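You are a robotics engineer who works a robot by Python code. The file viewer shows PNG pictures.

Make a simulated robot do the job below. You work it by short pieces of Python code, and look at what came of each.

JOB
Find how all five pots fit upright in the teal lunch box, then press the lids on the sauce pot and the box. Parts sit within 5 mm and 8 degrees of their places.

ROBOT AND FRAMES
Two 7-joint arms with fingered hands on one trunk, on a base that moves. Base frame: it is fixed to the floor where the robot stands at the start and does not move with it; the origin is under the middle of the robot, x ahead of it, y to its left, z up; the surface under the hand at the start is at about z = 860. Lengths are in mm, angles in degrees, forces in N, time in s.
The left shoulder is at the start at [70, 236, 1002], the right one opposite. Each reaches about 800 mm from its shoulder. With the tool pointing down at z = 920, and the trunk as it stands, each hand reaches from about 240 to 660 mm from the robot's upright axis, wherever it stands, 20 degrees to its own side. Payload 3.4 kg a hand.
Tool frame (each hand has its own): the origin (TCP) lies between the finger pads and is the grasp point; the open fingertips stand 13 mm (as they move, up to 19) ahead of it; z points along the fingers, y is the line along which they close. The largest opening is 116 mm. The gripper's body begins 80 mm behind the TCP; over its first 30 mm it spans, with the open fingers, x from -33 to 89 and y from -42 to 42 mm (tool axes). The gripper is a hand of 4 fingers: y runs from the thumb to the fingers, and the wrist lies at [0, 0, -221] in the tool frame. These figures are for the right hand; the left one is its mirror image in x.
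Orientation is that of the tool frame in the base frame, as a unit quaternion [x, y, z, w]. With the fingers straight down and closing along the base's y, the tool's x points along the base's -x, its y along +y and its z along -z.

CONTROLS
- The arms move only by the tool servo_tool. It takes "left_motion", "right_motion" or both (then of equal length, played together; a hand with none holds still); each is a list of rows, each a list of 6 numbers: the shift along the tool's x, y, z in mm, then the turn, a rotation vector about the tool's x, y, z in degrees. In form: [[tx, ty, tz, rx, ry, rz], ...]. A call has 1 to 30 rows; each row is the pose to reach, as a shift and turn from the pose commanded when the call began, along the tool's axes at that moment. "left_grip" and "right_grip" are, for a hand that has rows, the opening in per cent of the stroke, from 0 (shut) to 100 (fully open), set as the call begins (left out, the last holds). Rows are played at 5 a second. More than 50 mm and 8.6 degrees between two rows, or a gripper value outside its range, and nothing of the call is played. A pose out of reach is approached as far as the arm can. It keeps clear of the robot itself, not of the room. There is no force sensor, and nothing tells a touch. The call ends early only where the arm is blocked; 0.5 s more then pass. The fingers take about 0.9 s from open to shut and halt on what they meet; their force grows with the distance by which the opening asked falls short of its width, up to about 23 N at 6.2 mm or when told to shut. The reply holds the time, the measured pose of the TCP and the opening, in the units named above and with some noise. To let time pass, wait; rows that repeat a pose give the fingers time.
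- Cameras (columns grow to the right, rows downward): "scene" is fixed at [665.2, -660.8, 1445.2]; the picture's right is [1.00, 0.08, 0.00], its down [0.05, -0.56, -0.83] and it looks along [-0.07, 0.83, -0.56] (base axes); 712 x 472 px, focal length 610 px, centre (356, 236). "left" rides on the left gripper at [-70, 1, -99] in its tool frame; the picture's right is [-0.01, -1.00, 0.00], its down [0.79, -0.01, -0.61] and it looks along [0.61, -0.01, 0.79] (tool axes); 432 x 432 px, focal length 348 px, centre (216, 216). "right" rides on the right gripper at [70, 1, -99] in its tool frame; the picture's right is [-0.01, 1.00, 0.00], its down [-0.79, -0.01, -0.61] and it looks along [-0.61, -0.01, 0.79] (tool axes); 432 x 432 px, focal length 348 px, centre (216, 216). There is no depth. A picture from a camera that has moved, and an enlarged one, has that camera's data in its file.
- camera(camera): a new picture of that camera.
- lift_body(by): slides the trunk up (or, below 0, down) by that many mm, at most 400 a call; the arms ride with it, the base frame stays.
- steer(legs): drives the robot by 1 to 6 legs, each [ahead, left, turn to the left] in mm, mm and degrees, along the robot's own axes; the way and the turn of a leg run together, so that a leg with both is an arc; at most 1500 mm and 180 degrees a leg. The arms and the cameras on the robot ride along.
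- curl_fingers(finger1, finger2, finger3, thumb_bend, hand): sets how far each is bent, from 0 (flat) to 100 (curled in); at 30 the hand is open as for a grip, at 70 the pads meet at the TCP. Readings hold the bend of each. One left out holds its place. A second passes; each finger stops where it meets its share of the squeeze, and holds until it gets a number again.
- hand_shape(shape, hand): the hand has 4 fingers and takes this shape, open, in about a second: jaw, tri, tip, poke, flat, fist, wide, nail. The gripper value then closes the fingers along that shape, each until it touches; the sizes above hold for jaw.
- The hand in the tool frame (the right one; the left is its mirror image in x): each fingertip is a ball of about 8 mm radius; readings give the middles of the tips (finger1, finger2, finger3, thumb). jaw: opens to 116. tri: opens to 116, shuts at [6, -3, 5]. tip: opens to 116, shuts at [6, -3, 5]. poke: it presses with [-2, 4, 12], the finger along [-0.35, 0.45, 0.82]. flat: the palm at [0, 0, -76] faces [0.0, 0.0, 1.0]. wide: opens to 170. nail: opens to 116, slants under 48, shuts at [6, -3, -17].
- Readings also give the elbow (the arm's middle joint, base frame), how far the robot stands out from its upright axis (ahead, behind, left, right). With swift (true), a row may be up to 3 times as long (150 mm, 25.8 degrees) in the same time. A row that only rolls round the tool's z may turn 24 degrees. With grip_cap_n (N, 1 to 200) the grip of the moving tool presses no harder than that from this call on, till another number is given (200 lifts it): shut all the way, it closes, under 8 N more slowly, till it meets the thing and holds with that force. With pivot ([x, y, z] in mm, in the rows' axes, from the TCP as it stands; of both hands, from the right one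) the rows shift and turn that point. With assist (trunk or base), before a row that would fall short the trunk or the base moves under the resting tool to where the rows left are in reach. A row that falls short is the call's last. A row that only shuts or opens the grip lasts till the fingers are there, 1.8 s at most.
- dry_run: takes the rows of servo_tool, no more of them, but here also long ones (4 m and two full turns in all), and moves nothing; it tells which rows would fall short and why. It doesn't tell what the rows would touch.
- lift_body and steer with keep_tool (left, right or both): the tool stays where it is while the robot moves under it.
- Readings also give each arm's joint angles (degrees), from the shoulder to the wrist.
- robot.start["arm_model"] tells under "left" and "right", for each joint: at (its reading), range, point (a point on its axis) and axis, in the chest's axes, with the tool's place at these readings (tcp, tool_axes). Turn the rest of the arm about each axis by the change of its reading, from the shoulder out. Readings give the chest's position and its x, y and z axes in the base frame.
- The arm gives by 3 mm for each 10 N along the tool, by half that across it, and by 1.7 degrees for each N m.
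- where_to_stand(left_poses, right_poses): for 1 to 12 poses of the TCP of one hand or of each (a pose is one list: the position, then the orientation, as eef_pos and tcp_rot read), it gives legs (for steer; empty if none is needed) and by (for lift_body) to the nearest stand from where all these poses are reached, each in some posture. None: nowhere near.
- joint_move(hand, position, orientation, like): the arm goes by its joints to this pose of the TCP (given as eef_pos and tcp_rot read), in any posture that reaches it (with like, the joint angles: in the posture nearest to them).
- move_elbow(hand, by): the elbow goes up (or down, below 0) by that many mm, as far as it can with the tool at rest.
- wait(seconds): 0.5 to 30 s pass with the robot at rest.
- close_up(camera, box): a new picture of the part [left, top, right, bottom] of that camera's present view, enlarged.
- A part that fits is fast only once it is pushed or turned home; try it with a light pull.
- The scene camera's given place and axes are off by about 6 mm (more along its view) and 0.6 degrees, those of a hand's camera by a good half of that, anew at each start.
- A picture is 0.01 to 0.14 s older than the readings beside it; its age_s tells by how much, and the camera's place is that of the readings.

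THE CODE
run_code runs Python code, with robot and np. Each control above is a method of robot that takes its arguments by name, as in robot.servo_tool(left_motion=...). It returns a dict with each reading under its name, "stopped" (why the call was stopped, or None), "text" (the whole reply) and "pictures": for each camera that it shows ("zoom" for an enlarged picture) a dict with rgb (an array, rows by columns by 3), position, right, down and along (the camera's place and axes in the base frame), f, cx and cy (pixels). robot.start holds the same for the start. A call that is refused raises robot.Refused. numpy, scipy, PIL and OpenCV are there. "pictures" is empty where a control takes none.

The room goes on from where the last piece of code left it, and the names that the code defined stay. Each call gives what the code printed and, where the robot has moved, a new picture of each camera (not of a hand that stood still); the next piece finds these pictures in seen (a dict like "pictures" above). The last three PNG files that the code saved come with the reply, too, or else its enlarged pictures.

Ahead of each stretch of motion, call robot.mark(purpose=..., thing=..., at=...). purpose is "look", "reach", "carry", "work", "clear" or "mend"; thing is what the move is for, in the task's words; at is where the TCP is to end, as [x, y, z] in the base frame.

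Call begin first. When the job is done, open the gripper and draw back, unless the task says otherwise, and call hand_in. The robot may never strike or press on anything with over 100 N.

Request:
begin()

```text
The code runs in /workdir/runs/start0.
t: 0.0
left_eef_pos: [382.7, 153.5, 1174.9]
left_tcp_rot: [0.0, 1.0, 0.001, 0.0]
left_finger_gap: 115.8
left_shape: jaw
left_bend: [30.0, 30.0, 30.0, 30.0]
left_fingertips: [[-19.0, 65.4, 5.1], [18.4, 65.7, 5.2], [18.9, -66.1, 5.2], [-19.1, -66.1, 4.3]]
left_joint angles: [161.5, 21.6, -123.5, 68.7, -30.5, 115.2, -49.3]
left_elbow: [169.0, 314.8, 1245.4]
right_eef_pos: [509.1, -135.9, 1116.5]
right_tcp_rot: [0.001, 1.0, 0.0, -0.001]
right_finger_gap: 116.0
right_shape: jaw
right_bend: [30.0, 30.0, 30.0, 30.0]
right_fingertips: [[19.7, 66.4, 5.3], [-18.9, 66.1, 5.0], [-18.7, -65.9, 5.3], [19.4, -66.6, 4.5]]
right_joint angles: [136.8, 9.2, -115.0, 40.8, -47.7, 115.1, 120.8]
right_elbow: [265.3, -253.4, 1193.9]
trunk travel left (down, up): [-508.0, 432.0]
robot x, y, heading: [0.3, 2.3, -0.1]
stands out: [559.0, 263.0, 392.0, 329.0]
chest position: [1.9, 0.9, 1001.1]
chest axes: [[1.0, 0.0, -0.0025], [0.0, 1.0, -0.0002], [0.0025, 0.0002, 1.0]]
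at 0 s; pictures: scene, right, left
```

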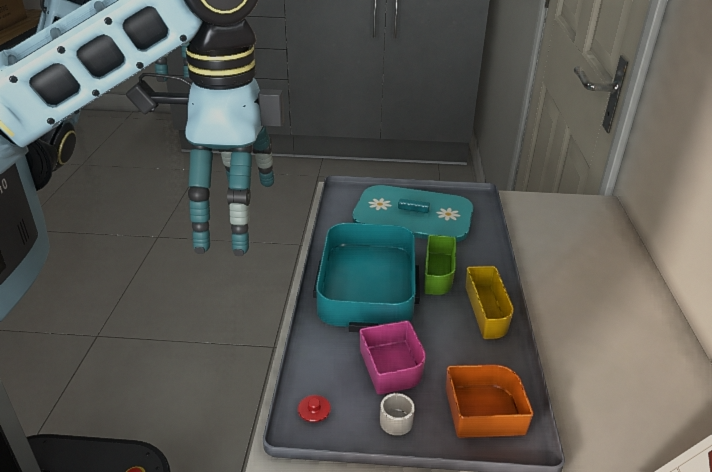

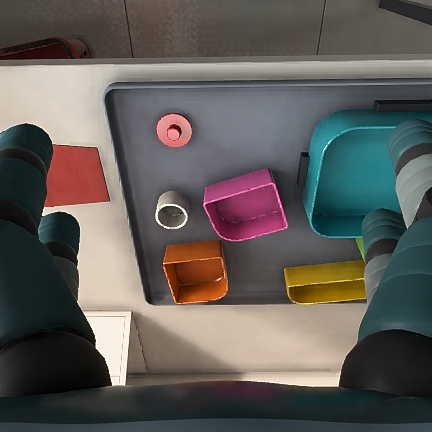

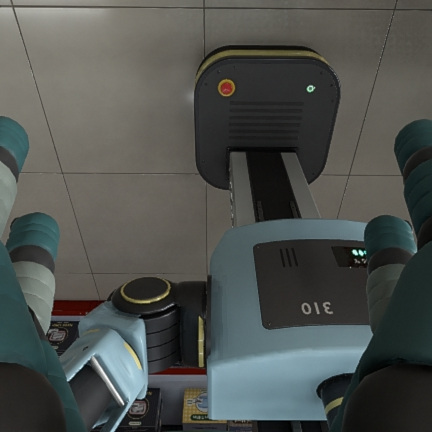

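```python
from PIL import Image
import json
print(robot.start.keys())
for k,p in robot.start['pictures'].items():
    print(k,{a:(np.round(b,4).tolist() if a!='rgb' else b.shape) for a,b in p.items() if not isinstance(b,str)})
print(robot.start['arm_model'])
r=robot.close_up(camera='scene',box=[250,160,580,472])
print(r['text'])
Z={}
Z['s_all']=r['pictures']['zoom']
print({a:(np.round(b,4).tolist() if a!='rgb' else b.shape) for a,b in Z['s_all'].items() if not isinstance(b,str)})
```

```text
dict_keys(['stopped', 'text', 't', 'left_eef_pos', 'left_tcp_rot', 'left_finger_gap', 'left_shape', 'left_bend', 'left_fingertips', 'left_joint angles', 'left_elbow', 'right_eef_pos', 'right_tcp_rot', 'right_finger_gap', 'right_shape', 'right_bend', 'right_fingertips', 'right_joint angles', 'right_elbow', 'trunk travel left (down, up)', 'robot x, y, heading', 'stands out', 'chest position', 'chest axes', 'pictures', 'arm_model'])
scene {'position': [665.2, -660.8, 1445.2], 'right': [0.9966, 0.0827, 0.0], 'down': [0.0463, -0.5574, -0.8289], 'along': [-0.0686, 0.8261, -0.5594], 'f': 610.2, 'cx': 356.0, 'cy': 236.0, 'age_s': 0.08, 'rgb': (472, 712, 3)}
right {'position': [441.3, -136.9, 1216.0], 'right': [0.008, 1.0, 0.0001], 'down': [0.7954, -0.0064, 0.606], 'along': [0.606, -0.0048, -0.7955], 'f': 347.6, 'cx': 216.0, 'cy': 216.0, 'age_s': 0.033, 'rgb': (432, 432, 3)}
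left {'position': [451.1, 152.7, 1274.7], 'right': [0.0094, -0.9999, 0.0014], 'down': [-0.7945, -0.0067, 0.6072], 'along': [-0.6072, -0.0069, -0.7945], 'f': 347.6, 'cx': 216.0, 'cy': 216.0, 'age_s': 0.046, 'rgb': (432, 432, 3)}
{'left': {'at': [161.47, 21.59, -123.52, 68.75, -30.47, 115.16, -49.31], 'range': [[-66.0, 170.0], [-23.0, 147.0], [-147.0, 147.0], [2.0, 144.0], [-164.0, 164.0], [-115.0, 115.0], [-172.0, 172.0]], 'point': [[67.5, 169.0, 0.3], [67.5, 235.9, 0.3], [91.5, 266.1, 72.7], [165.5, 314.3, 245.0], [233.4, 274.9, 309.0], [374.7, 153.4, 397.5], [375.0, 153.3, 342.5]], 'axis': [[0.0, -1.0, -0.0002], [-0.949, -0.0001, 0.3154], [-0.2933, -0.3678, -0.8824], [0.727, 0.5136, -0.4557], [-0.6849, 0.5892, -0.4287], [0.6511, 0.759, 0.0028], [-0.0048, 0.0004, 1.0]], 'slides': [False, False, False, False, False, False, False], 'tcp': [375.8, 153.3, 176.1], 'tool_axes': [[-1.0, -0.0012, -0.0048], [-0.0012, 1.0, -0.0004], [0.0048, -0.0004, -1.0]]}, 'right': {'at': [136.8, 9.23, -114.97, 40.77, -47.74, 115.09, 120.79], 'range': [[-66.0, 170.0], [-23.0, 147.0], [-147.0, 147.0], [2.0, 144.0], [-164.0, 164.0], [-115.0, 115.0], [-172.0, 172.0]], 'point': [[67.5, -169.4, 0.2], [67.5, -236.3, 0.2], [122.7, -249.5, 59.4], [263.4, -254.5, 192.3], [342.6, -232.1, 251.2], [502.9, -136.6, 339.5], [503.1, -136.5, 284.5]], 'axis': [[0.0, -1.0, -0.0002], [0.7307, 0.0001, -0.6827], [0.6738, -0.1606, 0.7212], [-0.6162, 0.4166, 0.6684], [0.7766, 0.4626, 0.4276], [-0.5114, 0.8593, -0.001], [0.0038, 0.0011, -1.0]], 'slides': [False, False, False, False, False, False, False], 'tcp': [503.7, -136.3, 118.1], 'tool_axes': [[-1.0, 0.0006, -0.0038], [0.0006, 1.0, 0.0011], [0.0038, 0.0011, -1.0]]}}
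1.51 times; it has an f, cx and cy of its own
{'position': [665.2, -660.8, 1445.2], 'right': [0.9966, 0.0827, 0.0], 'down': [0.0463, -0.5574, -0.8289], 'along': [-0.0686, 0.8261, -0.5594], 'f': 923.1, 'cx': 266.7, 'cy': 115.0, 'age_s': 0.08, 'rgb': (472, 712, 3)}
at 0 s; pictures: 002_zoom.png
```

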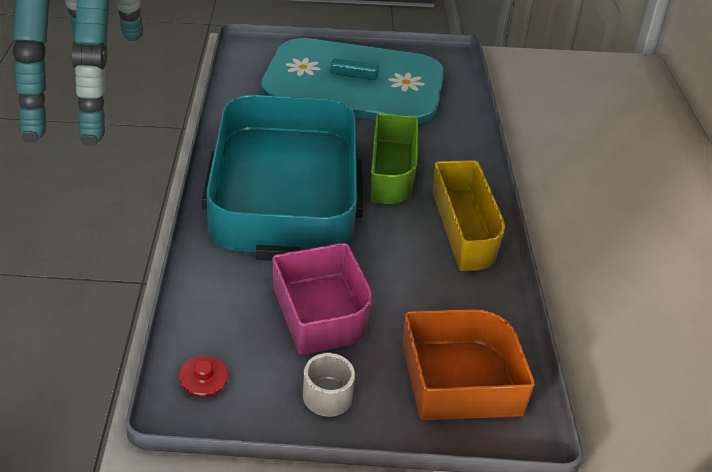

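```python
def cu(name,cam,box):
    r=robot.close_up(camera=cam,box=box)
    Z[name]=r['pictures']['zoom']
    p=Z[name]
    print(name,p['rgb'].shape,round(p['f'],1),round(p['cx'],1),round(p['cy'],1))
    return p
cu('s_box','scene',[300,215,480,335])
cu('s_gy','scene',[400,225,580,345])
cu('s_near','scene',[345,310,555,450])
```

```text
s_box (472, 712, 3) 2399.9 222.3 82.6
s_gy (472, 712, 3) 2399.9 -171.1 43.3
s_near (472, 712, 3) 2057.1 39.1 -249.5
at 0 s; pictures: 003_zoom.png, 004_zoom.png, 005_zoom.png
```

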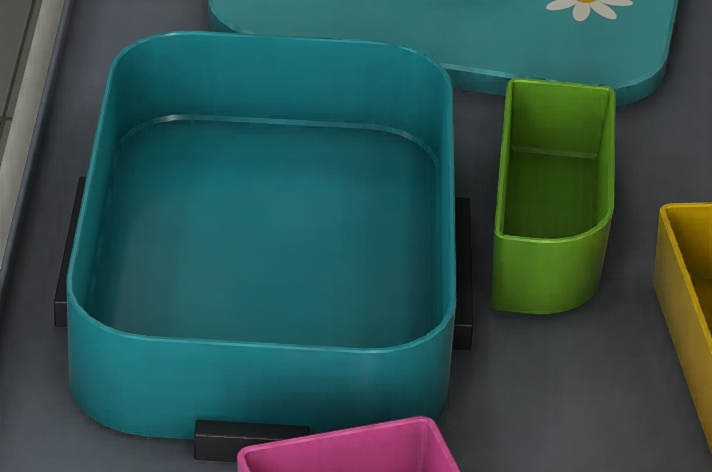

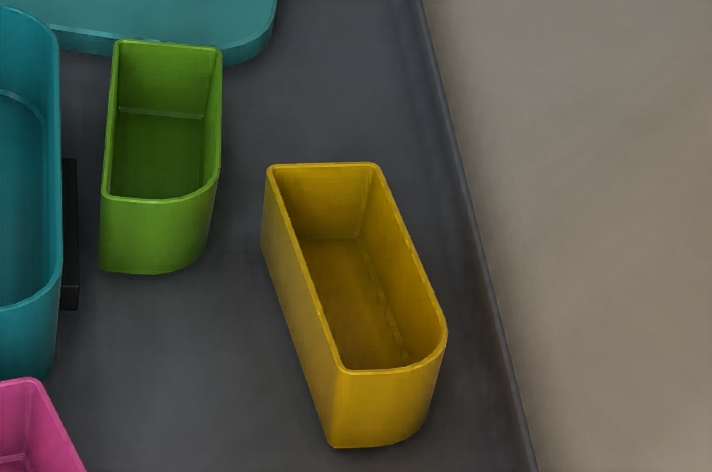

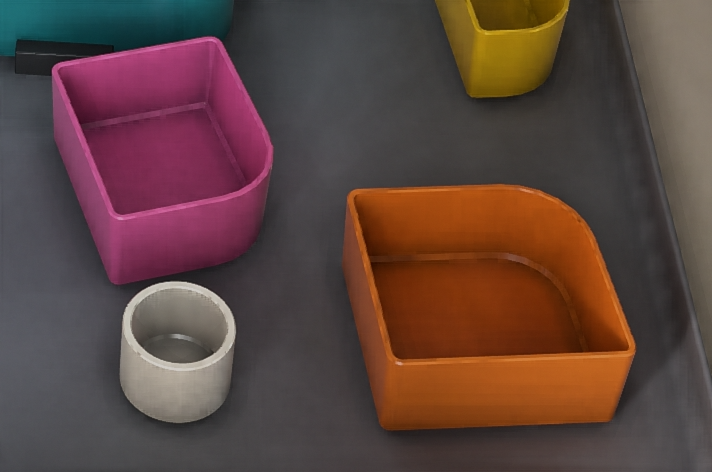

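```python
cu('r_near','right',[140,155,300,315])
cu('r_box','right',[272,85,432,245])
cu('r_y','right',[260,200,390,330])
```

```text
r_near (432, 432, 3) 938.6 205.2 164.7
r_box (432, 432, 3) 938.6 -151.2 353.7
r_y (432, 432, 3) 1155.2 -146.2 53.2
at 0 s; pictures: 006_zoom.png, 007_zoom.png, 008_zoom.png
```

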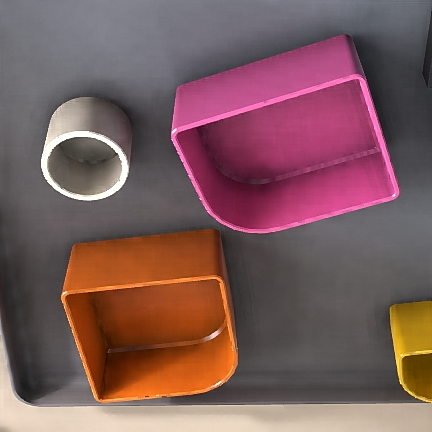

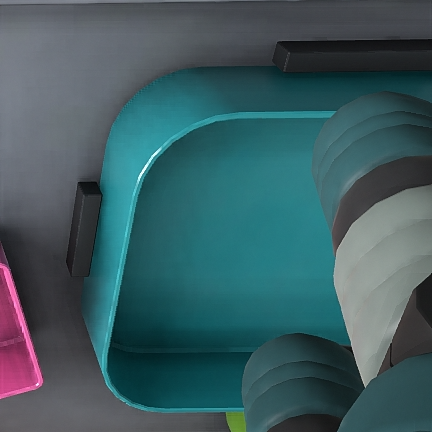

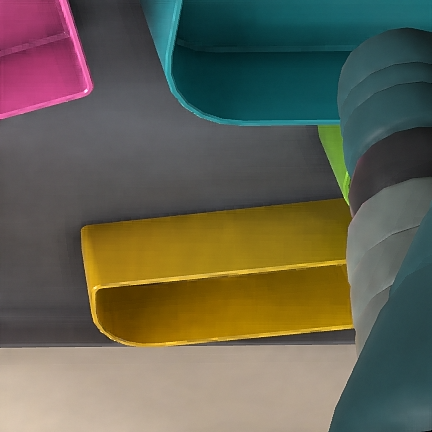

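```python
import cv2
from scipy.spatial.transform import Rotation as Rot
from scipy.optimize import least_squares
np.set_printoptions(precision=1,suppress=True,linewidth=150)
def ray(p,uv):
    d=np.array(p['along'])+np.array(p['right'])*(uv[0]-p['cx'])/p['f']+np.array(p['down'])*(uv[1]-p['cy'])/p['f']
    return np.array(p['position'],float),d/np.linalg.norm(d)
def onz(p,uv,z):
    o,d=ray(p,uv); return o+d*(z-o[2])/d[2]
def proj(p,X):
    X=np.atleast_2d(X)-np.array(p['position'])
    w=X@np.array(p['along'])
    return np.c_[p['cx']+p['f']*(X@np.array(p['right']))/w,p['cy']+p['f']*(X@np.array(p['down']))/w]
def tri(*obs):
    A=np.zeros((3,3));b=np.zeros(3);rs=[]
    for p,uv in obs:
        o,d=ray(p,uv);M=np.eye(3)-np.outer(d,d);A+=M;b+=M@o;rs.append((o,M))
    X=np.linalg.solve(A,b)
    return X,[round(float(np.linalg.norm(M@(X-o))),1) for o,M in rs]
S=Z['s_near'];R=Z['r_near']
for n,a,b in [('pA',(53,66),(360,75)),('pB',(219,38),(398,195)),('pC',(117,218),(173,135)),('o1',(349,191),(222,277)),('o2',(394,361),(63,292)),('o3',(633,350),(97,402)),('w',(179,325),(86,165)),('pC_bot',(114,284),(177,87)),('o2bot',(383,430),(73,245))]:
    print(n,*tri((S,a),(R,b)))
print('y',*tri((Z['s_gy'],(342,372)),(Z['r_y'],(94,288))))
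print('ybot',*tri((Z['s_gy'],(332,447)),(Z['r_y'],(82,227))))
cu('s_lid','scene',[340,170,490,270])
cu('s_red','scene',[290,370,430,450])
cu('r_red','right',[138,95,210,167])
```

```text
pA [625.4 -82.5 913.7] [4.1, 4.1]
pB [686.7 -60.2 911.5] [2.9, 2.9]
pC [ 654.  -153.9  910.6] [4.8, 4.8]
o1 [ 734.2 -133.7  909.4] [3.8, 3.8]
o2 [ 746.  -206.4  907. ] [3.4, 3.4]
o3 [ 823.5 -196.5  908.1] [3.1, 3.1]
w [ 676.7 -191.2  900.5] [4.4, 4.4]
pC_bot [ 653.7 -153.1  875.8] [4.8, 4.8]
o2bot [ 746.4 -206.3  873.1] [4.6, 4.6]
y [786.8 -47.4 910.8] [2.9, 2.9]
ybot [787.8 -46.8 876.6] [3.2, 3.2]
s_lid (472, 712, 3) 2879.9 77.5 311.5
s_red (472, 712, 3) 3103.1 335.7 -648.9
r_red (432, 432, 3) 2085.8 468.0 726.0
at 0 s; pictures: 009_zoom.png, 010_zoom.png, 011_zoom.png
```

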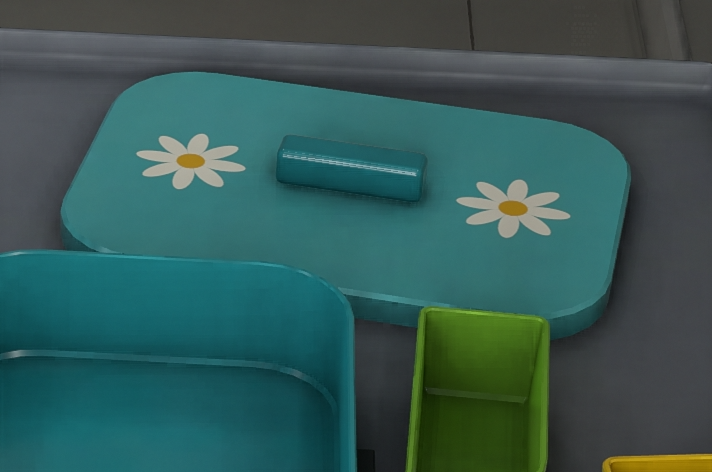

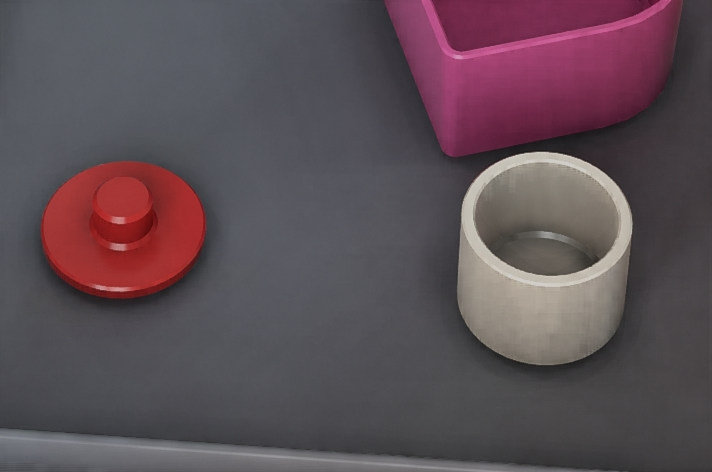

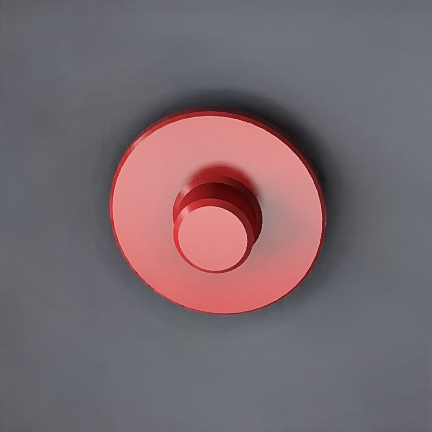

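```python
def rect(p,z,x0,x1,y0,y1,s=3,grid=True):
    # image: up = +x, left = +y
    H=int((x1-x0)*s);W=int((y1-y0)*s)
    xs=x1-(np.arange(H)+.5)/s; ys=y1-(np.arange(W)+.5)/s
    X,Y=np.meshgrid(xs,ys,indexing='ij')
    uv=proj(p,np.c_[X.ravel(),Y.ravel(),np.full(X.size,z)]).reshape(H,W,2).astype(np.float32)
    im=cv2.remap(np.ascontiguousarray(p['rgb']),uv[...,0]-.5,uv[...,1]-.5,cv2.INTER_CUBIC)
    if grid:
        for x in range(int(np.ceil(x0/20)*20),int(x1),20):
            v=int((x1-x)*s);cv2.line(im,(0,v),(8,v),(255,255,255),1);cv2.putText(im,str(x),(10,v+4),0,0.35,(255,255,255),1)
        for y in range(int(np.ceil(y0/20)*20),int(y1),20):
            u=int((y1-y)*s);cv2.line(im,(u,0),(u,8),(255,255,255),1);cv2.putText(im,str(y),(u-10,20),0,0.35,(255,255,255),1)
    return im
def save(im,n): Image.fromarray(im).save(n+'.png')
save(rect(Z['s_all'],908,540,860,-240,300,s=2.5),'rect_all')
p=cu('s_tips','scene',[170,150,300,265])
save(p['rgb'],'tips')
```

```text
s_tips (472, 712, 3) 2504.3 852.6 353.0
at 0 s; pictures: rect_all.png, tips.png
```

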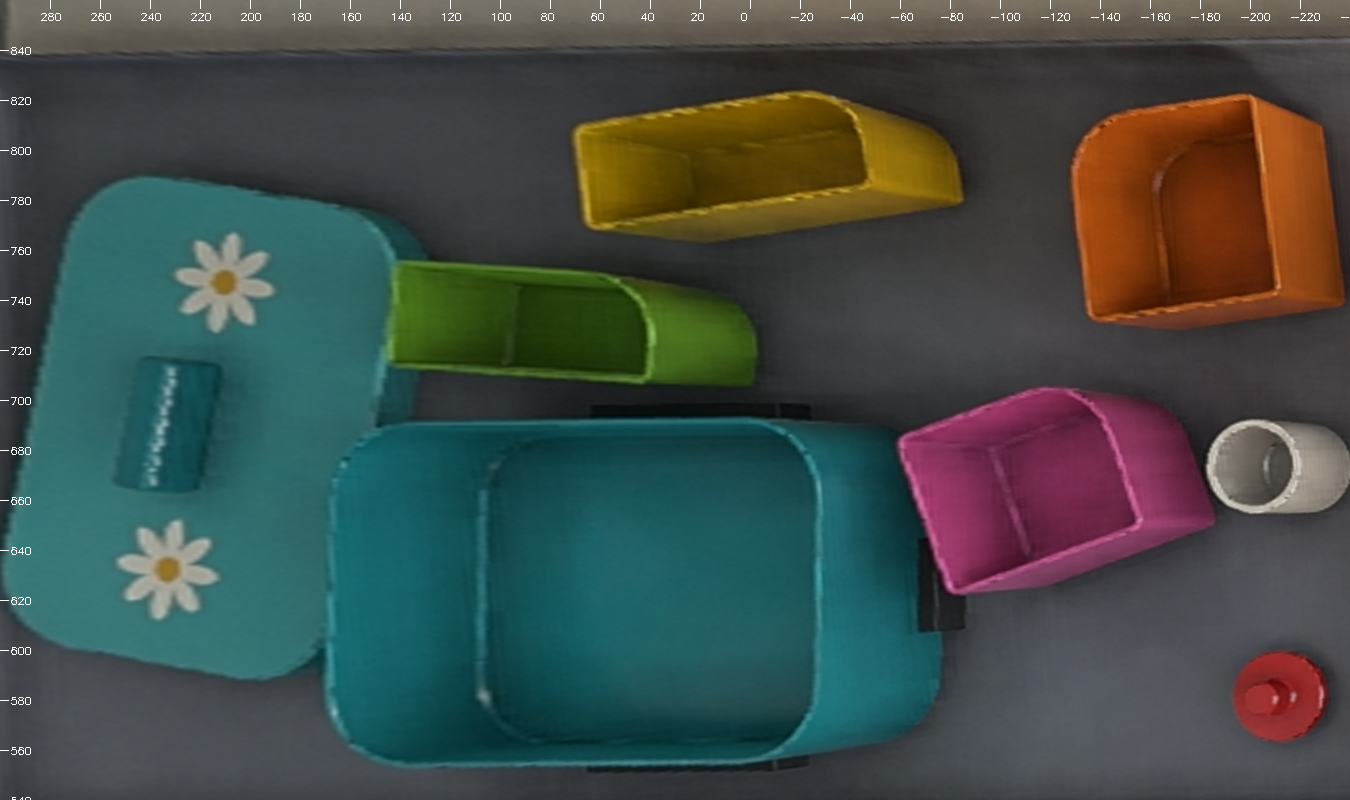

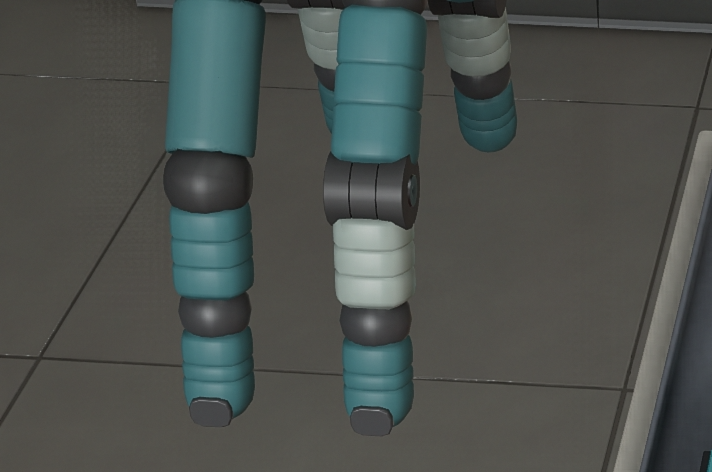

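```python
st=robot.start
def pose(r,h='right'):
    return np.array(r[h+'_eef_pos']),Rot.from_quat(r[h+'_tcp_rot'])
def tips(r,h='right'):
    P,Rr=pose(r,h); return P+Rr.apply(np.array(r[h+'_fingertips']))
def drawballs(p,T,rad=8,im=None):
    im=p['rgb'].copy() if im is None else im
    for X in T:
        uv=proj(p,X)[0]; w=(X-np.array(p['position']))@np.array(p['along'])
        if w>0: cv2.circle(im,(int(uv[0]*16-8),int(uv[1]*16-8)),int(p['f']*rad/w*16),(255,0,0),1,cv2.LINE_AA,4)
    return im
T=tips(st);print(T, proj(Z['s_tips'],T))
save(drawballs(Z['s_tips'],T),'a')
pr=st['pictures']['right']
def up(p,k):
    q=dict(p);q['rgb']=cv2.resize(p['rgb'],None,fx=k,fy=k,interpolation=cv2.INTER_CUBIC);q['f']=p['f']*k;q['cx']=p['cx']*k;q['cy']=p['cy']*k;return q
save(drawballs(up(pr,2),T),'b')
pl=st['pictures']['left']
for uv in [(268,46),(200,60),(338,80),(200,150)]:
    print('base',onz(pl,uv,0),onz(pl,uv,150),onz(pl,uv,250))
for uv in [(100,59),(216,58),(400,56)]:
    print('table edge',onz(pr,uv,860))
ps=st['pictures']['scene']
for uv in [(243,470),(280,330),(317,182)]:
    print('table edge',onz(ps,uv,860))
print('red',tri((Z['s_red'],(122,200)),(Z['r_red'],(214,237))))
```

```text
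[[ 489.5  -69.5 1111.2]
 [ 528.1  -69.8 1111.5]
 [ 527.7 -201.8 1111.2]
 [ 489.6 -202.5 1112. ]] [[392.9 131. ]
 [531.5 136.7]
 [421.2 416.9]
 [257.4 407.5]]
base [197.4 -26.3   0. ] [227.2  -5.2 150. ] [247.1   8.8 250. ]
base [151.2 203.    0. ] [186.5 197.1 150. ] [210.  193.2 250. ]
base [  89.  -286.2    0. ] [ 131.6 -234.6  150. ] [ 160.  -200.2  250. ]
base [-188.8  209.3    0. ] [-113.5  202.6  150. ] [-63.3 198.2 250. ]
table edge [ 522.6 -248.6  860. ]
table edge [ 522.6 -137.5  860. ]
table edge [522.2  37.9 860. ]
table edge [ 508.2 -262.5  860. ]
table edge [507.1 -39.1 860. ]
table edge [501.  386.9 860. ]
red (array([ 581.7, -183.4,  888.6]), [6.1, 6.1])
at 0 s; pictures: a.png, b.png
```

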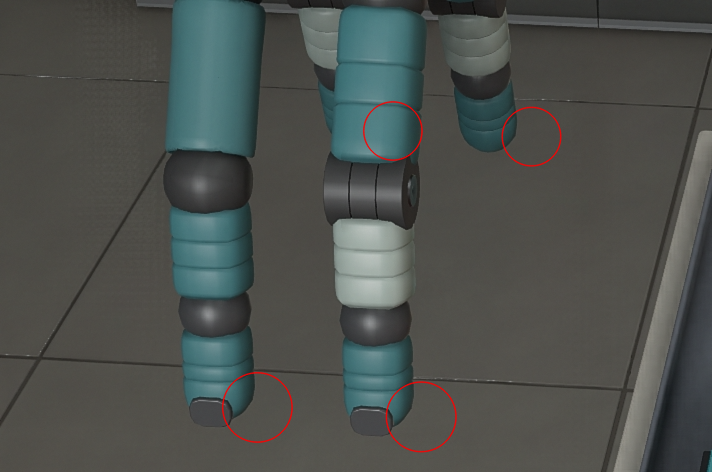

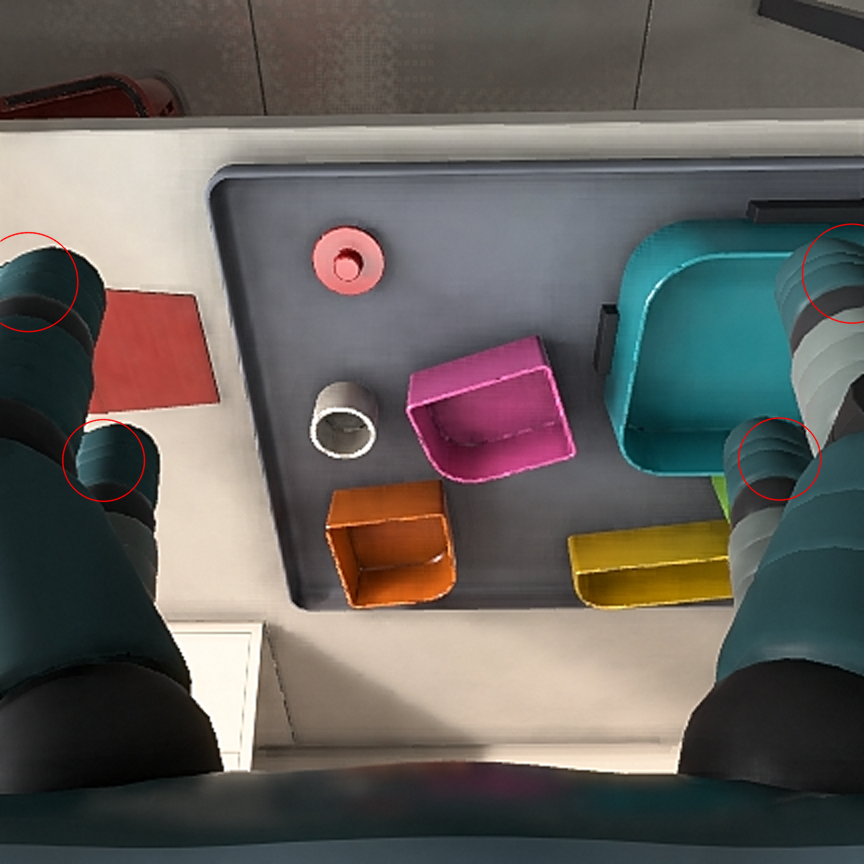

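```python
for n,uv in [('red thing',(88,50)),('red thing',(60,38)),('bar',(380,3)),('bar',(432,22))]:
    print(n,[onz(pr,uv,z) for z in (0,200,450)])
def Rz(th): return Rot.from_euler('z',th,degrees=True)*Rot.from_quat([0,1,0,0])
def P7(p,th): return list(map(float,p))+Rz(th).as_quat().tolist()
poses=[P7((790,10,895),98),P7((725,90,895),88),P7((790,-165,895),98),P7((590,-185,885),90),P7((700,250,890),80),P7((600,100,895),270),P7((630,70,1020),180),P7((790,10,1020),98)]
r=robot.where_to_stand(right_poses=poses);print(r['text'])
cu('r_floor','right',[0,0,432,432])
cu('l_base','left',[170,20,400,250])
cu('s_left','scene',[0,130,330,472])
```

```text
red thing [array([ 691.5, -551.6,    0. ]), array([ 650.3, -483.4,  200. ]), array([ 598.9, -398.1,  450. ])]
red thing [array([ 655.8, -632.1,    0. ]), array([ 620.5, -550.6,  200. ]), array([ 576.4, -448.8,  450. ])]
bar [array([568.8, 353.9,   0. ]), array([547.9, 273.2, 200. ]), array([521.6, 172.3, 450. ])]
bar [array([620.5, 528.3,   0. ]), array([591. , 418.9, 200. ]), array([554.2, 282.1, 450. ])]
legs: [[300.0, 150.0, 0.0]]
by: 100.0
r_floor (432, 432, 3) 347.6 216.0 216.0
l_base (432, 432, 3) 652.9 86.4 368.1
s_left (472, 712, 3) 842.1 491.3 146.3
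at 0 s; pictures: scene, 014_zoom.png, 015_zoom.png, 016_zoom.png
```

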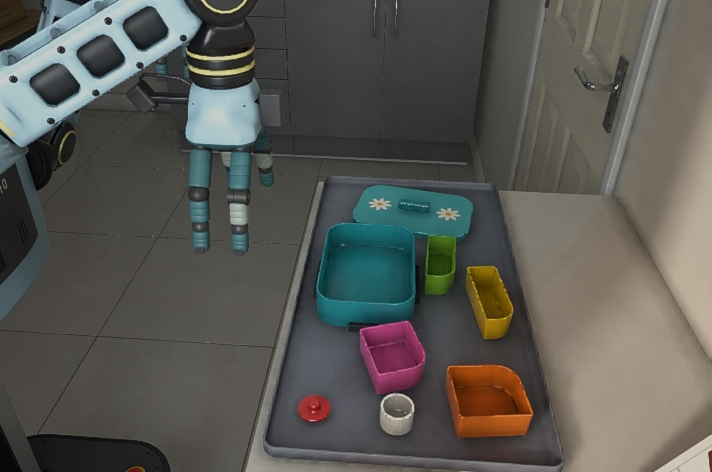

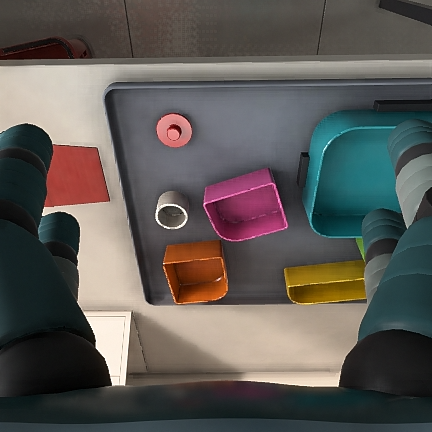

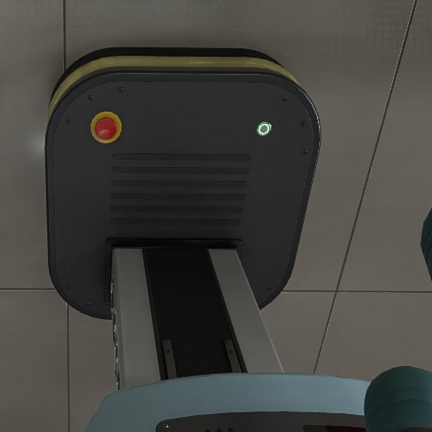

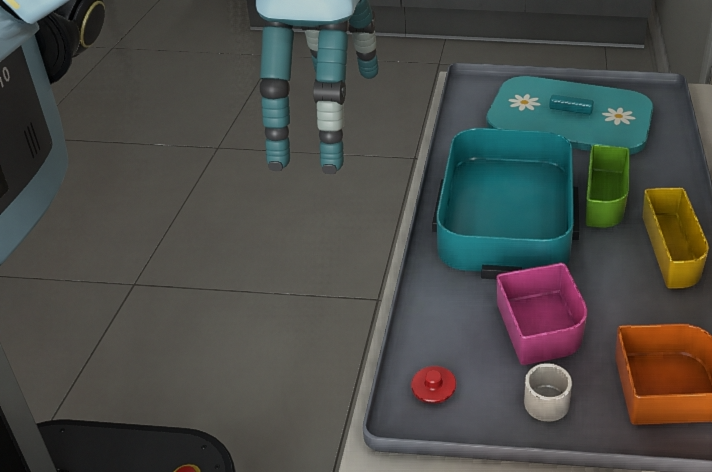

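```python
AM=st['arm_model']
def fk(q,h='right',chest=np.array([2,1,1001.])):
    m=AM[h];Rm=np.eye(3);t=np.zeros(3);pts=[]
    for i in range(7):
        a=np.array(m['axis'][i]);a/=np.linalg.norm(a);p=np.array(m['point'][i])
        pts.append(Rm@p+t+chest)
        Ri=Rot.from_rotvec(a*np.radians(q[i]-m['at'][i])).as_matrix()
        t=Rm@(p-Ri@p)+t;Rm=Rm@Ri
    return Rm@np.array(m['tcp'])+t+chest, Rm@np.array(m['tool_axes']).T,pts
def ik(P,Rr,q0,chest,h='right',w=0.02):
    rg=np.array(AM[h]['range']);q0=np.clip(np.array(q0,float),rg[:,0]+.01,rg[:,1]-.01)
    mid=rg.mean(1);hw=(rg[:,1]-rg[:,0])/2
    def f(q):
        p,Rm,_=fk(q,h,chest)
        return np.r_[p-P,300*Rot.from_matrix(Rm@Rr.as_matrix().T).as_rotvec(),w*(q-q0),1.0*((q-mid)/hw)**3]
    s=least_squares(f,q0,bounds=(rg[:,0],rg[:,1]))
    return s.x,np.linalg.norm(s.fun[:6])
way=[((735,90,1000),90),((725,90,890),90),((655,30,890),90),((790,10,890),98),((700,50,1000),180),((605,100,890),270),((600,40,890),270),((590,-185,885),90),((790,-165,890),90),((790,10,1000),98),((700,250,890),170),((630,70,930),90)]
for ch in [(262,100,1151),(262,100,1231),(262,100,1301)]:
    q=AM['right']['at'];print(ch)
    for p,th in way:
        q,e=ik(np.array(p,float),Rz(th),q,np.array(ch,float));print(p,th,q,round(e,1),fk(q,'right',np.array(ch,float))[2][3])
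```

```text
(262, 100, 1151)
(735, 90, 1000) 90 [ 113.3   13.3 -107.3   83.3  -65.8   82.    64.8] 0.0 [ 582.8 -172.3 1251.9]
(725, 90, 890) 90 [ 101.8   13.3 -111.5   87.3  -76.9   72.3   69.7] 0.0 [ 598.  -173.4 1197.4]
(655, 30, 890) 90 [ 104.2   29.9 -111.9  112.9  -83.9   71.9   79.6] 0.0 [ 574.7 -249.5 1202.8]
(790, 10, 890) 98 [  96.7   22.  -107.3   78.   -80.5   77.1   46. ] 0.0 [ 592.4 -213.4 1174.5]
(700, 50, 1000) 180 [106.5  25.8 -96.7  98.5 -75.1  88.5 -18.3] 0.0 [ 578.3 -229.5 1222.1]
(605, 100, 890) 270 [  96.8   18.7 -103.3  113.5  -88.2   77.3  -86.1] 0.0 [ 596.3 -197.5 1177.4]
(600, 40, 890) 270 [  98.    31.7 -105.1  123.4  -90.1   77.2  -89.2] 0.0 [ 575.4 -256.3 1178.9]
(590, -185, 885) 90 [  92.8   84.5 -103.   136.4  -97.1   82.9   52.4] 0.0 [ 384.  -405.8 1147.6]
(790, -165, 890) 90 [ 90.4  48.6 -97.8  85.5 -89.   82.7  36.8] 0.0 [ 531.8 -322.5 1149.4]
(790, 10, 1000) 98 [101.7  23.  -94.7  76.8 -79.4  92.5  45.5] 0.0 [ 587.3 -216.9 1202.9]
(700, 250, 890) 170 [ 89.3 -16.9 -97.9  55.9 -86.1  83.3  -7.3] 0.0 [ 582.8  -29.4 1144.9]
(630, 70, 930) 90 [ 101.4   25.3 -100.9  113.7  -82.7   80.5   86.7] 0.0 [ 584.6 -227.8 1197.8]
(262, 100, 1231)
(735, 90, 1000) 90 [ 105.9   12.6 -111.7   85.   -72.1   74.    66.9] 0.0 [ 594.5 -169.8 1296.6]
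(725, 90, 890) 90 [  92.3   10.9 -114.8   82.8  -84.1   66.3   70.1] 0.0 [ 603.2 -162.6 1231. ]
(655, 30, 890) 90 [  93.5   27.5 -115.6  108.4  -94.6   66.4   81.2] 0.0 [ 584.4 -239.4 1235.3]
(790, 10, 890) 98 [  86.7   19.9 -107.7   73.2  -87.3   71.2   45.3] 0.0 [ 595.1 -203.5 1208.1]
(700, 50, 1000) 180 [  97.9   25.8 -100.7  100.2  -84.    81.7  -16.7] 0.0 [ 586.2 -229.8 1262.4]
(605, 100, 890) 270 [  89.    16.  -110.9  109.1  -98.    70.4  -85.4] 0.0 [ 599.6 -186.  1217. ]
(600, 40, 890) 270 [  89.3   28.9 -112.3  118.7 -101.8   70.6  -88. ] 0.0 [ 581.7 -245.1 1217.8]
(590, -185, 885) 90 [  80.5   80.  -107.   131.  -109.1   71.6   54.3] 0.0 [ 401.8 -400.8 1210.9]
(790, -165, 890) 90 [ 80.3  46.  -97.4  80.9 -94.4  74.9  35.9] 0.0 [ 536.4 -313.3 1192.8]
(790, 10, 1000) 98 [ 91.9  23.8 -94.7  78.6 -87.4  86.6  46.6] 0.0 [ 591.2 -220.5 1238.2]
(700, 250, 890) 170 [ 78.  -19.3 -99.9  49.3 -94.7  78.3  -9.9] 0.0 [ 572.   -19.2 1175.4]
(630, 70, 930) 90 [ 83.4  25.4 -98.2 111.5 -99.5  82.   87.1] 0.0 [ 586.6 -228.  1198.2]
(262, 100, 1301)
(735, 90, 1000) 90 [  98.7   10.6 -115.7   82.8  -77.4   67.6   67.7] 0.0 [ 601.7 -161.1 1331.3]
(725, 90, 890) 90 [  83.2    7.7 -117.    74.8  -89.3   61.4   68.5] 0.0 [ 600.6 -147.5 1256.4]
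(655, 30, 890) 90 [  83.6   24.6 -117.5  101.  -102.6   61.9   81. ] 0.0 [ 585.8 -227.  1260. ]
(790, 10, 890) 98 [  77.3   16.1 -107.2   64.4  -92.4   66.3   42.5] 0.0 [ 591.6 -186.  1234.5]
(700, 50, 1000) 180 [  90.1   24.5 -104.2   98.   -91.7   76.   -16.3] 0.0 [ 589.9 -224.4 1295.6]
(605, 100, 890) 270 [  81.2   12.9 -116.2  101.7 -105.2   64.7  -85.9] 0.0 [ 596.9 -172.4 1248. ]
(600, 40, 890) 270 [  80.8   25.7 -116.7  111.1 -110.2   65.1  -88.2] 0.0 [ 581.8 -231.9 1248. ]
(590, -185, 885) 90 [  67.8   73.8 -106.   122.5 -117.5   63.2   56.3] 0.0 [ 421.9 -391.2 1255.3]
(790, -165, 890) 90 [ 70.4  41.6 -94.8  72.8 -99.2  68.9  33.4] 0.0 [ 539.5 -296.6 1224.8]
(790, 10, 1000) 98 [ 82.4  22.8 -93.5  76.2 -95.2  82.2  46. ] 0.0 [ 590.2 -216.  1265.4]
(700, 250, 890) 170 [  62.9  -23.   -90.5   37.6 -113.5   76.6  -16.5] 2.6 [ 543.9   -3.  1192.2]
(630, 70, 930) 90 [  57.3   24.6  -83.8  105.9 -120.5   90.5   79.6] 0.0 [ 550.8 -224.1 1163.6]
at 0 s; pictures: none, as the robot has not moved
```

```python
LOG=[]   # (name, picture, reading)
robot.mark(purpose='reach',thing='green pot',at=[769,-36,1116])
r=robot.lift_body(by=200,keep_tool='right');print(r['stopped'],r['right_eef_pos'],r['right_joint angles'])
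r=robot.steer(legs=[[260,100,0]]);print(r['text'])
last=r
```

```text
None [509.9, -136.9, 1116.1] [129.3, 26.6, -121.4, 83.8, -54.3, 84.3, 135.6]
t: 6.3
left_eef_pos: [650.2, 252.6, 1374.5]
left_tcp_rot: [-0.001, 1.0, 0.0, -0.001]
left_finger_gap: 115.8
left_shape: jaw
left_bend: [30.0, 30.0, 30.0, 30.0]
left_fingertips: [[-19.0, 65.4, 5.1], [18.4, 65.7, 5.2], [18.9, -66.1, 5.2], [-19.1, -66.1, 4.3]]
left_joint angles: [161.4, 21.5, -123.6, 68.7, -30.4, 115.1, -49.4]
left_elbow: [435.0, 411.0, 1447.2]
right_eef_pos: [775.3, -38.5, 1114.6]
right_tcp_rot: [0.001, 1.0, 0.0, -0.003]
right_finger_gap: 116.0
right_shape: jaw
right_bend: [30.0, 30.0, 30.0, 30.0]
right_fingertips: [[19.7, 66.4, 5.3], [-18.9, 66.1, 5.0], [-18.7, -65.9, 5.3], [19.4, -66.6, 4.5]]
right_joint angles: [129.3, 26.6, -121.3, 83.7, -54.3, 84.4, 135.5]
right_elbow: [544.1, -237.3, 1352.0]
trunk travel left (down, up): [-708.0, 232.0]
robot x, y, heading: [262.2, 98.6, -0.2]
stands out: [562.0, 263.0, 393.0, 413.0]
chest position: [270.9, 97.8, 1200.4]
chest axes: [[1.0, -0.0016, -0.0038], [0.0016, 1.0, -0.0004], [0.0038, 0.0004, 1.0]]
at 6 s; pictures: scene, right, left
```

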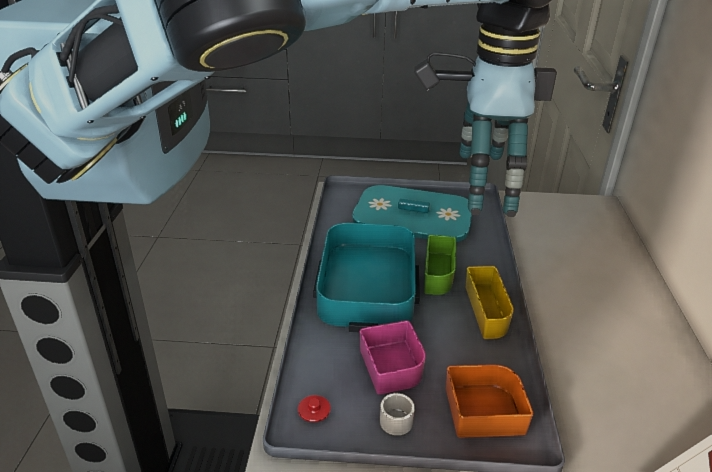

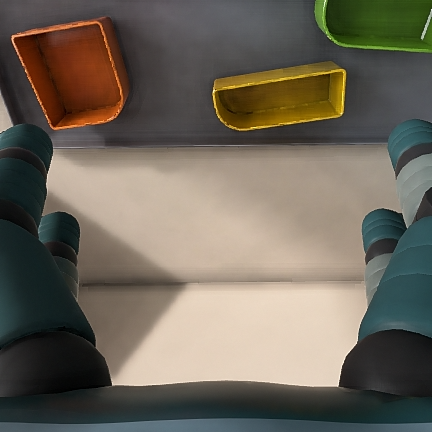

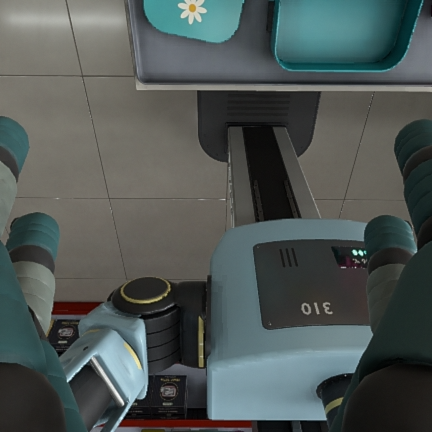

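```python
POSE={k:pose(st) for k in Z if k.startswith('r_')}
Z['r0']=st['pictures']['right'];POSE['r0']=pose(st)
def rd():
    r=robot.camera(camera='right');return r
def cur(name,box):
    r=robot.close_up(camera='right',box=box)
    Z[name]=r['pictures']['zoom']
    POSE[name]=pose(r) if 'right_eef_pos' in r else None
    return Z[name]
r=rd();print(r.keys());Z['r1']=r['pictures']['right']
print(r['text'])
p=cur('r1_o',[0,0,150,150]);print(POSE['r1_o'],p['position'])
p=cur('r1_y',[205,20,355,170]);print(p['position'])
cu('s1_tips','scene',[440,110,560,225])
```

```text
dict_keys(['stopped', 'text', 'taken', 'pictures'])
taken
None [ 707.1  -37.6 1214.5]
[ 707.1  -37.6 1214.5]
s1_tips (472, 712, 3) 2504.3 -235.0 517.1
at 6 s; pictures: 022_zoom.png, 023_zoom.png, 024_zoom.png
```

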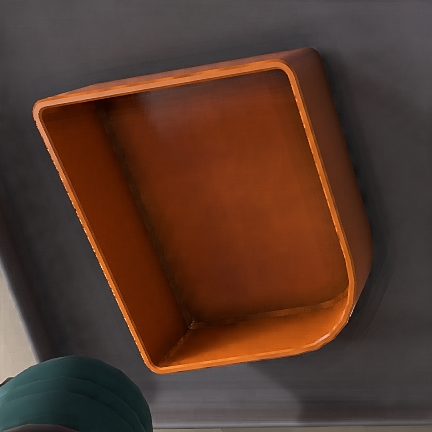

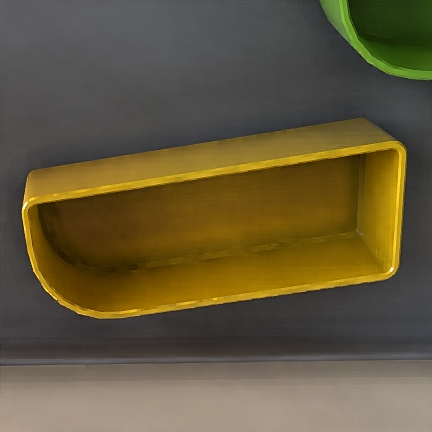

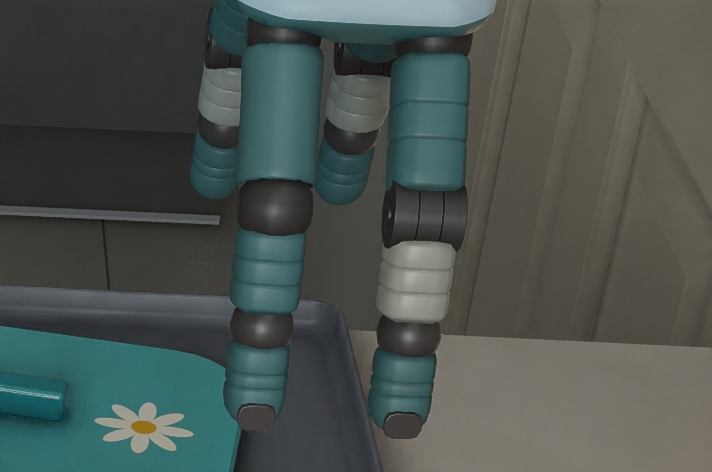

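```python
for n,a,b in [('o1',(222,277),(290,61)),('o2',(63,292),(34,107)),('o3',(97,402),(153,372)),('o1bot',(217,229),(315,48))]:
    print(n,*tri((Z['r_near'],a),(Z['r1_o'],b)))
print('y',*tri((Z['r_y'],(94,288)),(Z['r1_y'],(24,204))))
print('ybot',*tri((Z['r_y'],(82,227)),(Z['r1_y'],(28,172))))
T1=tips(last);print(T1,proj(Z['s1_tips'],T1))
save(drawballs(Z['s1_tips'],T1),'a')
```

```text
o1 [ 750.2 -131.1  897.3] [0.4, 0.4]
o2 [ 761.1 -207.3  895.7] [0.2, 0.2]
o3 [ 841.5 -196.8  896.6] [0.7, 0.7]
o1bot [ 751.6 -133.1  861.6] [0.4, 0.4]
y [806.3 -41.1 897. ] [0.1, 0.1]
ybot [806.6 -40.2 862.1] [0.4, 0.4]
[[ 755.7   27.9 1109.4]
 [ 794.3   27.6 1109.5]
 [ 793.8 -104.4 1109.2]
 [ 755.7 -105.1 1110.2]] [[256.  178.8]
 [386.7 184. ]
 [448.  416.6]
 [297.7 407.9]]
at 6 s; pictures: a.png
```

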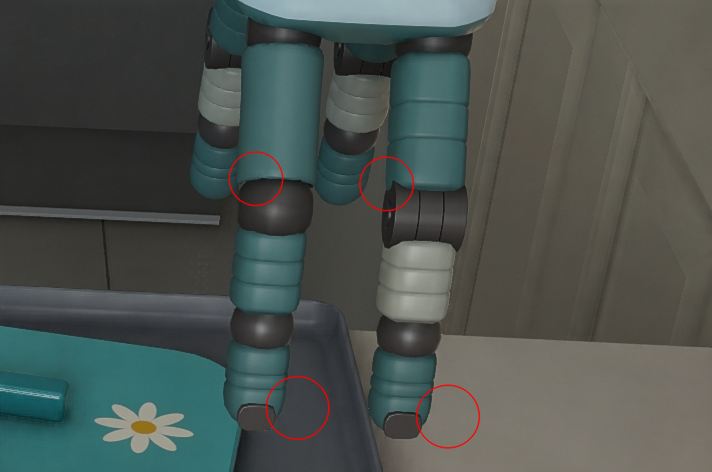

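```python
from scipy.spatial.transform import Slerp
def yaw(Rr):
    y=Rr.apply([0,1,0]);return (np.degrees(np.arctan2(y[1],y[0]))-90+60)%360-60
def tilt(Rr): return Rr.apply([0,0,1])[:2]*57.3
def show(r,h='right'):
    P,Rr=pose(r,h)
    print('stop',r['stopped'],'t',r['t'],'P',P,'yaw %.1f'%yaw(Rr),'tilt',tilt(Rr),'gap',r[h+'_finger_gap'],'q',r[h+'_joint angles'])
    print('   tips',r[h+'_fingertips'],r[h+'_bend'])
def plan(P0,R0,wps,v=40,w=8.0,ease=True,blend=0):
    # wps: list of (pos, yaw or Rotation); returns poses along a flowing path
    Ps=[np.array(P0,float)];Rs=[R0]
    for p,t in wps:
        Ps.append(np.array(p,float));Rs.append(t if isinstance(t,Rot) else Rz(t))
    c=[0]
    for i in range(1,len(Ps)):
        c.append(c[-1]+max(np.linalg.norm(Ps[i]-Ps[i-1])/v,np.degrees((Rs[i-1].inv()*Rs[i]).magnitude())/w,1e-3))
    c=np.array(c);tot=c[-1]
    n=int(np.ceil(tot+(1.0 if ease and tot>1.5 else 0)))
    wt=np.ones(n)
    if ease and tot>1.5: wt[0]=wt[-1]=0.5
    s=np.cumsum(wt)/wt.sum()*tot;s[-1]=tot
    sl=Slerp(c,Rot.concatenate(Rs));Pa=np.array(Ps)
    return [(np.array([np.interp(x,c,Pa[:,k]) for k in range(3)]),sl(min(x,tot))) for x in s]
def torows(P0,R0,path):
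    return [list(map(float,np.r_[R0.inv().apply(p-P0),(R0.inv()*q).as_rotvec(degrees=True)])) for p,q in path]
def go(wps,grip=None,v=40,w=8.0,h='right',dry=False,hold=0,base=None,**kw):
    global last
    P0,R0=pose(last,h) if base is None else base
    path=plan(P0,R0,wps,v,w);path+= [path[-1]]*hold
    rows=torows(P0,R0,path)
    assert len(rows)<=30,len(rows)
    if dry:
        r=robot.dry_run(**{h+'_motion':rows});print(len(rows),r['text']);return r
    a={h+'_motion':rows}
    if grip is not None: a[h+'_grip']=float(grip)
    r=robot.servo_tool(**a,**kw);last=r;show(r,h);return r
go([((730,45,1045),88)],dry=True)
robot.mark(purpose='reach',thing='green pot',at=[727,98,893])
r=go([((730,45,1045),88)],grip=45)
```

```text
13 every row is in reach
right fingertips at the last pose, as now bent (base frame): [[662.0, 28.0, 1042.0], [663.0, 66.0, 1042.0], [795.0, 62.0, 1042.0], [793.0, 24.0, 1042.0]]
stop None t 10.3 P [ 726.7   44.9 1048.4] yaw 87.9 tilt [-0.  -0.2] gap 52.7 q [117.3, 22.4, -110.5, 94.3, -65.4, 79.7, 67.2]
   tips [[19.7, 33.7, 4.3], [-20.1, 33.7, 3.9], [-18.7, -34.8, 4.6], [19.6, -33.8, 4.7]] [52.0, 52.0, 52.0, 52.0]
at 10 s; pictures: scene, right
```

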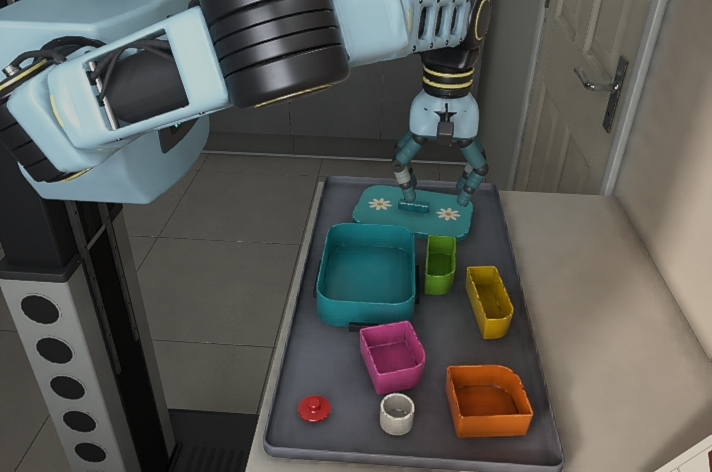

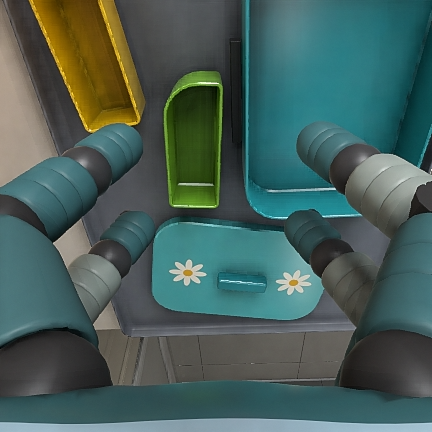

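```python
Z['r2']=seen['right'];Z['s2']=seen['scene'];RD={'r2':last}
cur('r2_g',[120,60,280,220])
cur('r2_b',[202,0,432,230])
cu('s2_f','scene',[380,110,510,220])
cur('r2_l',[140,170,330,360])
cur('r2_y',[10,0,170,160])
for i,k in enumerate(['r2_g','r2_b','s2_f']): save(up(Z[k],2 if k[0]=='r' else 1.5)['rgb'],'abc'[i])
```

```text
s2_f (472, 712, 3) 2618.1 -25.9 540.7
at 10 s; pictures: a.png, b.png, c.png
```

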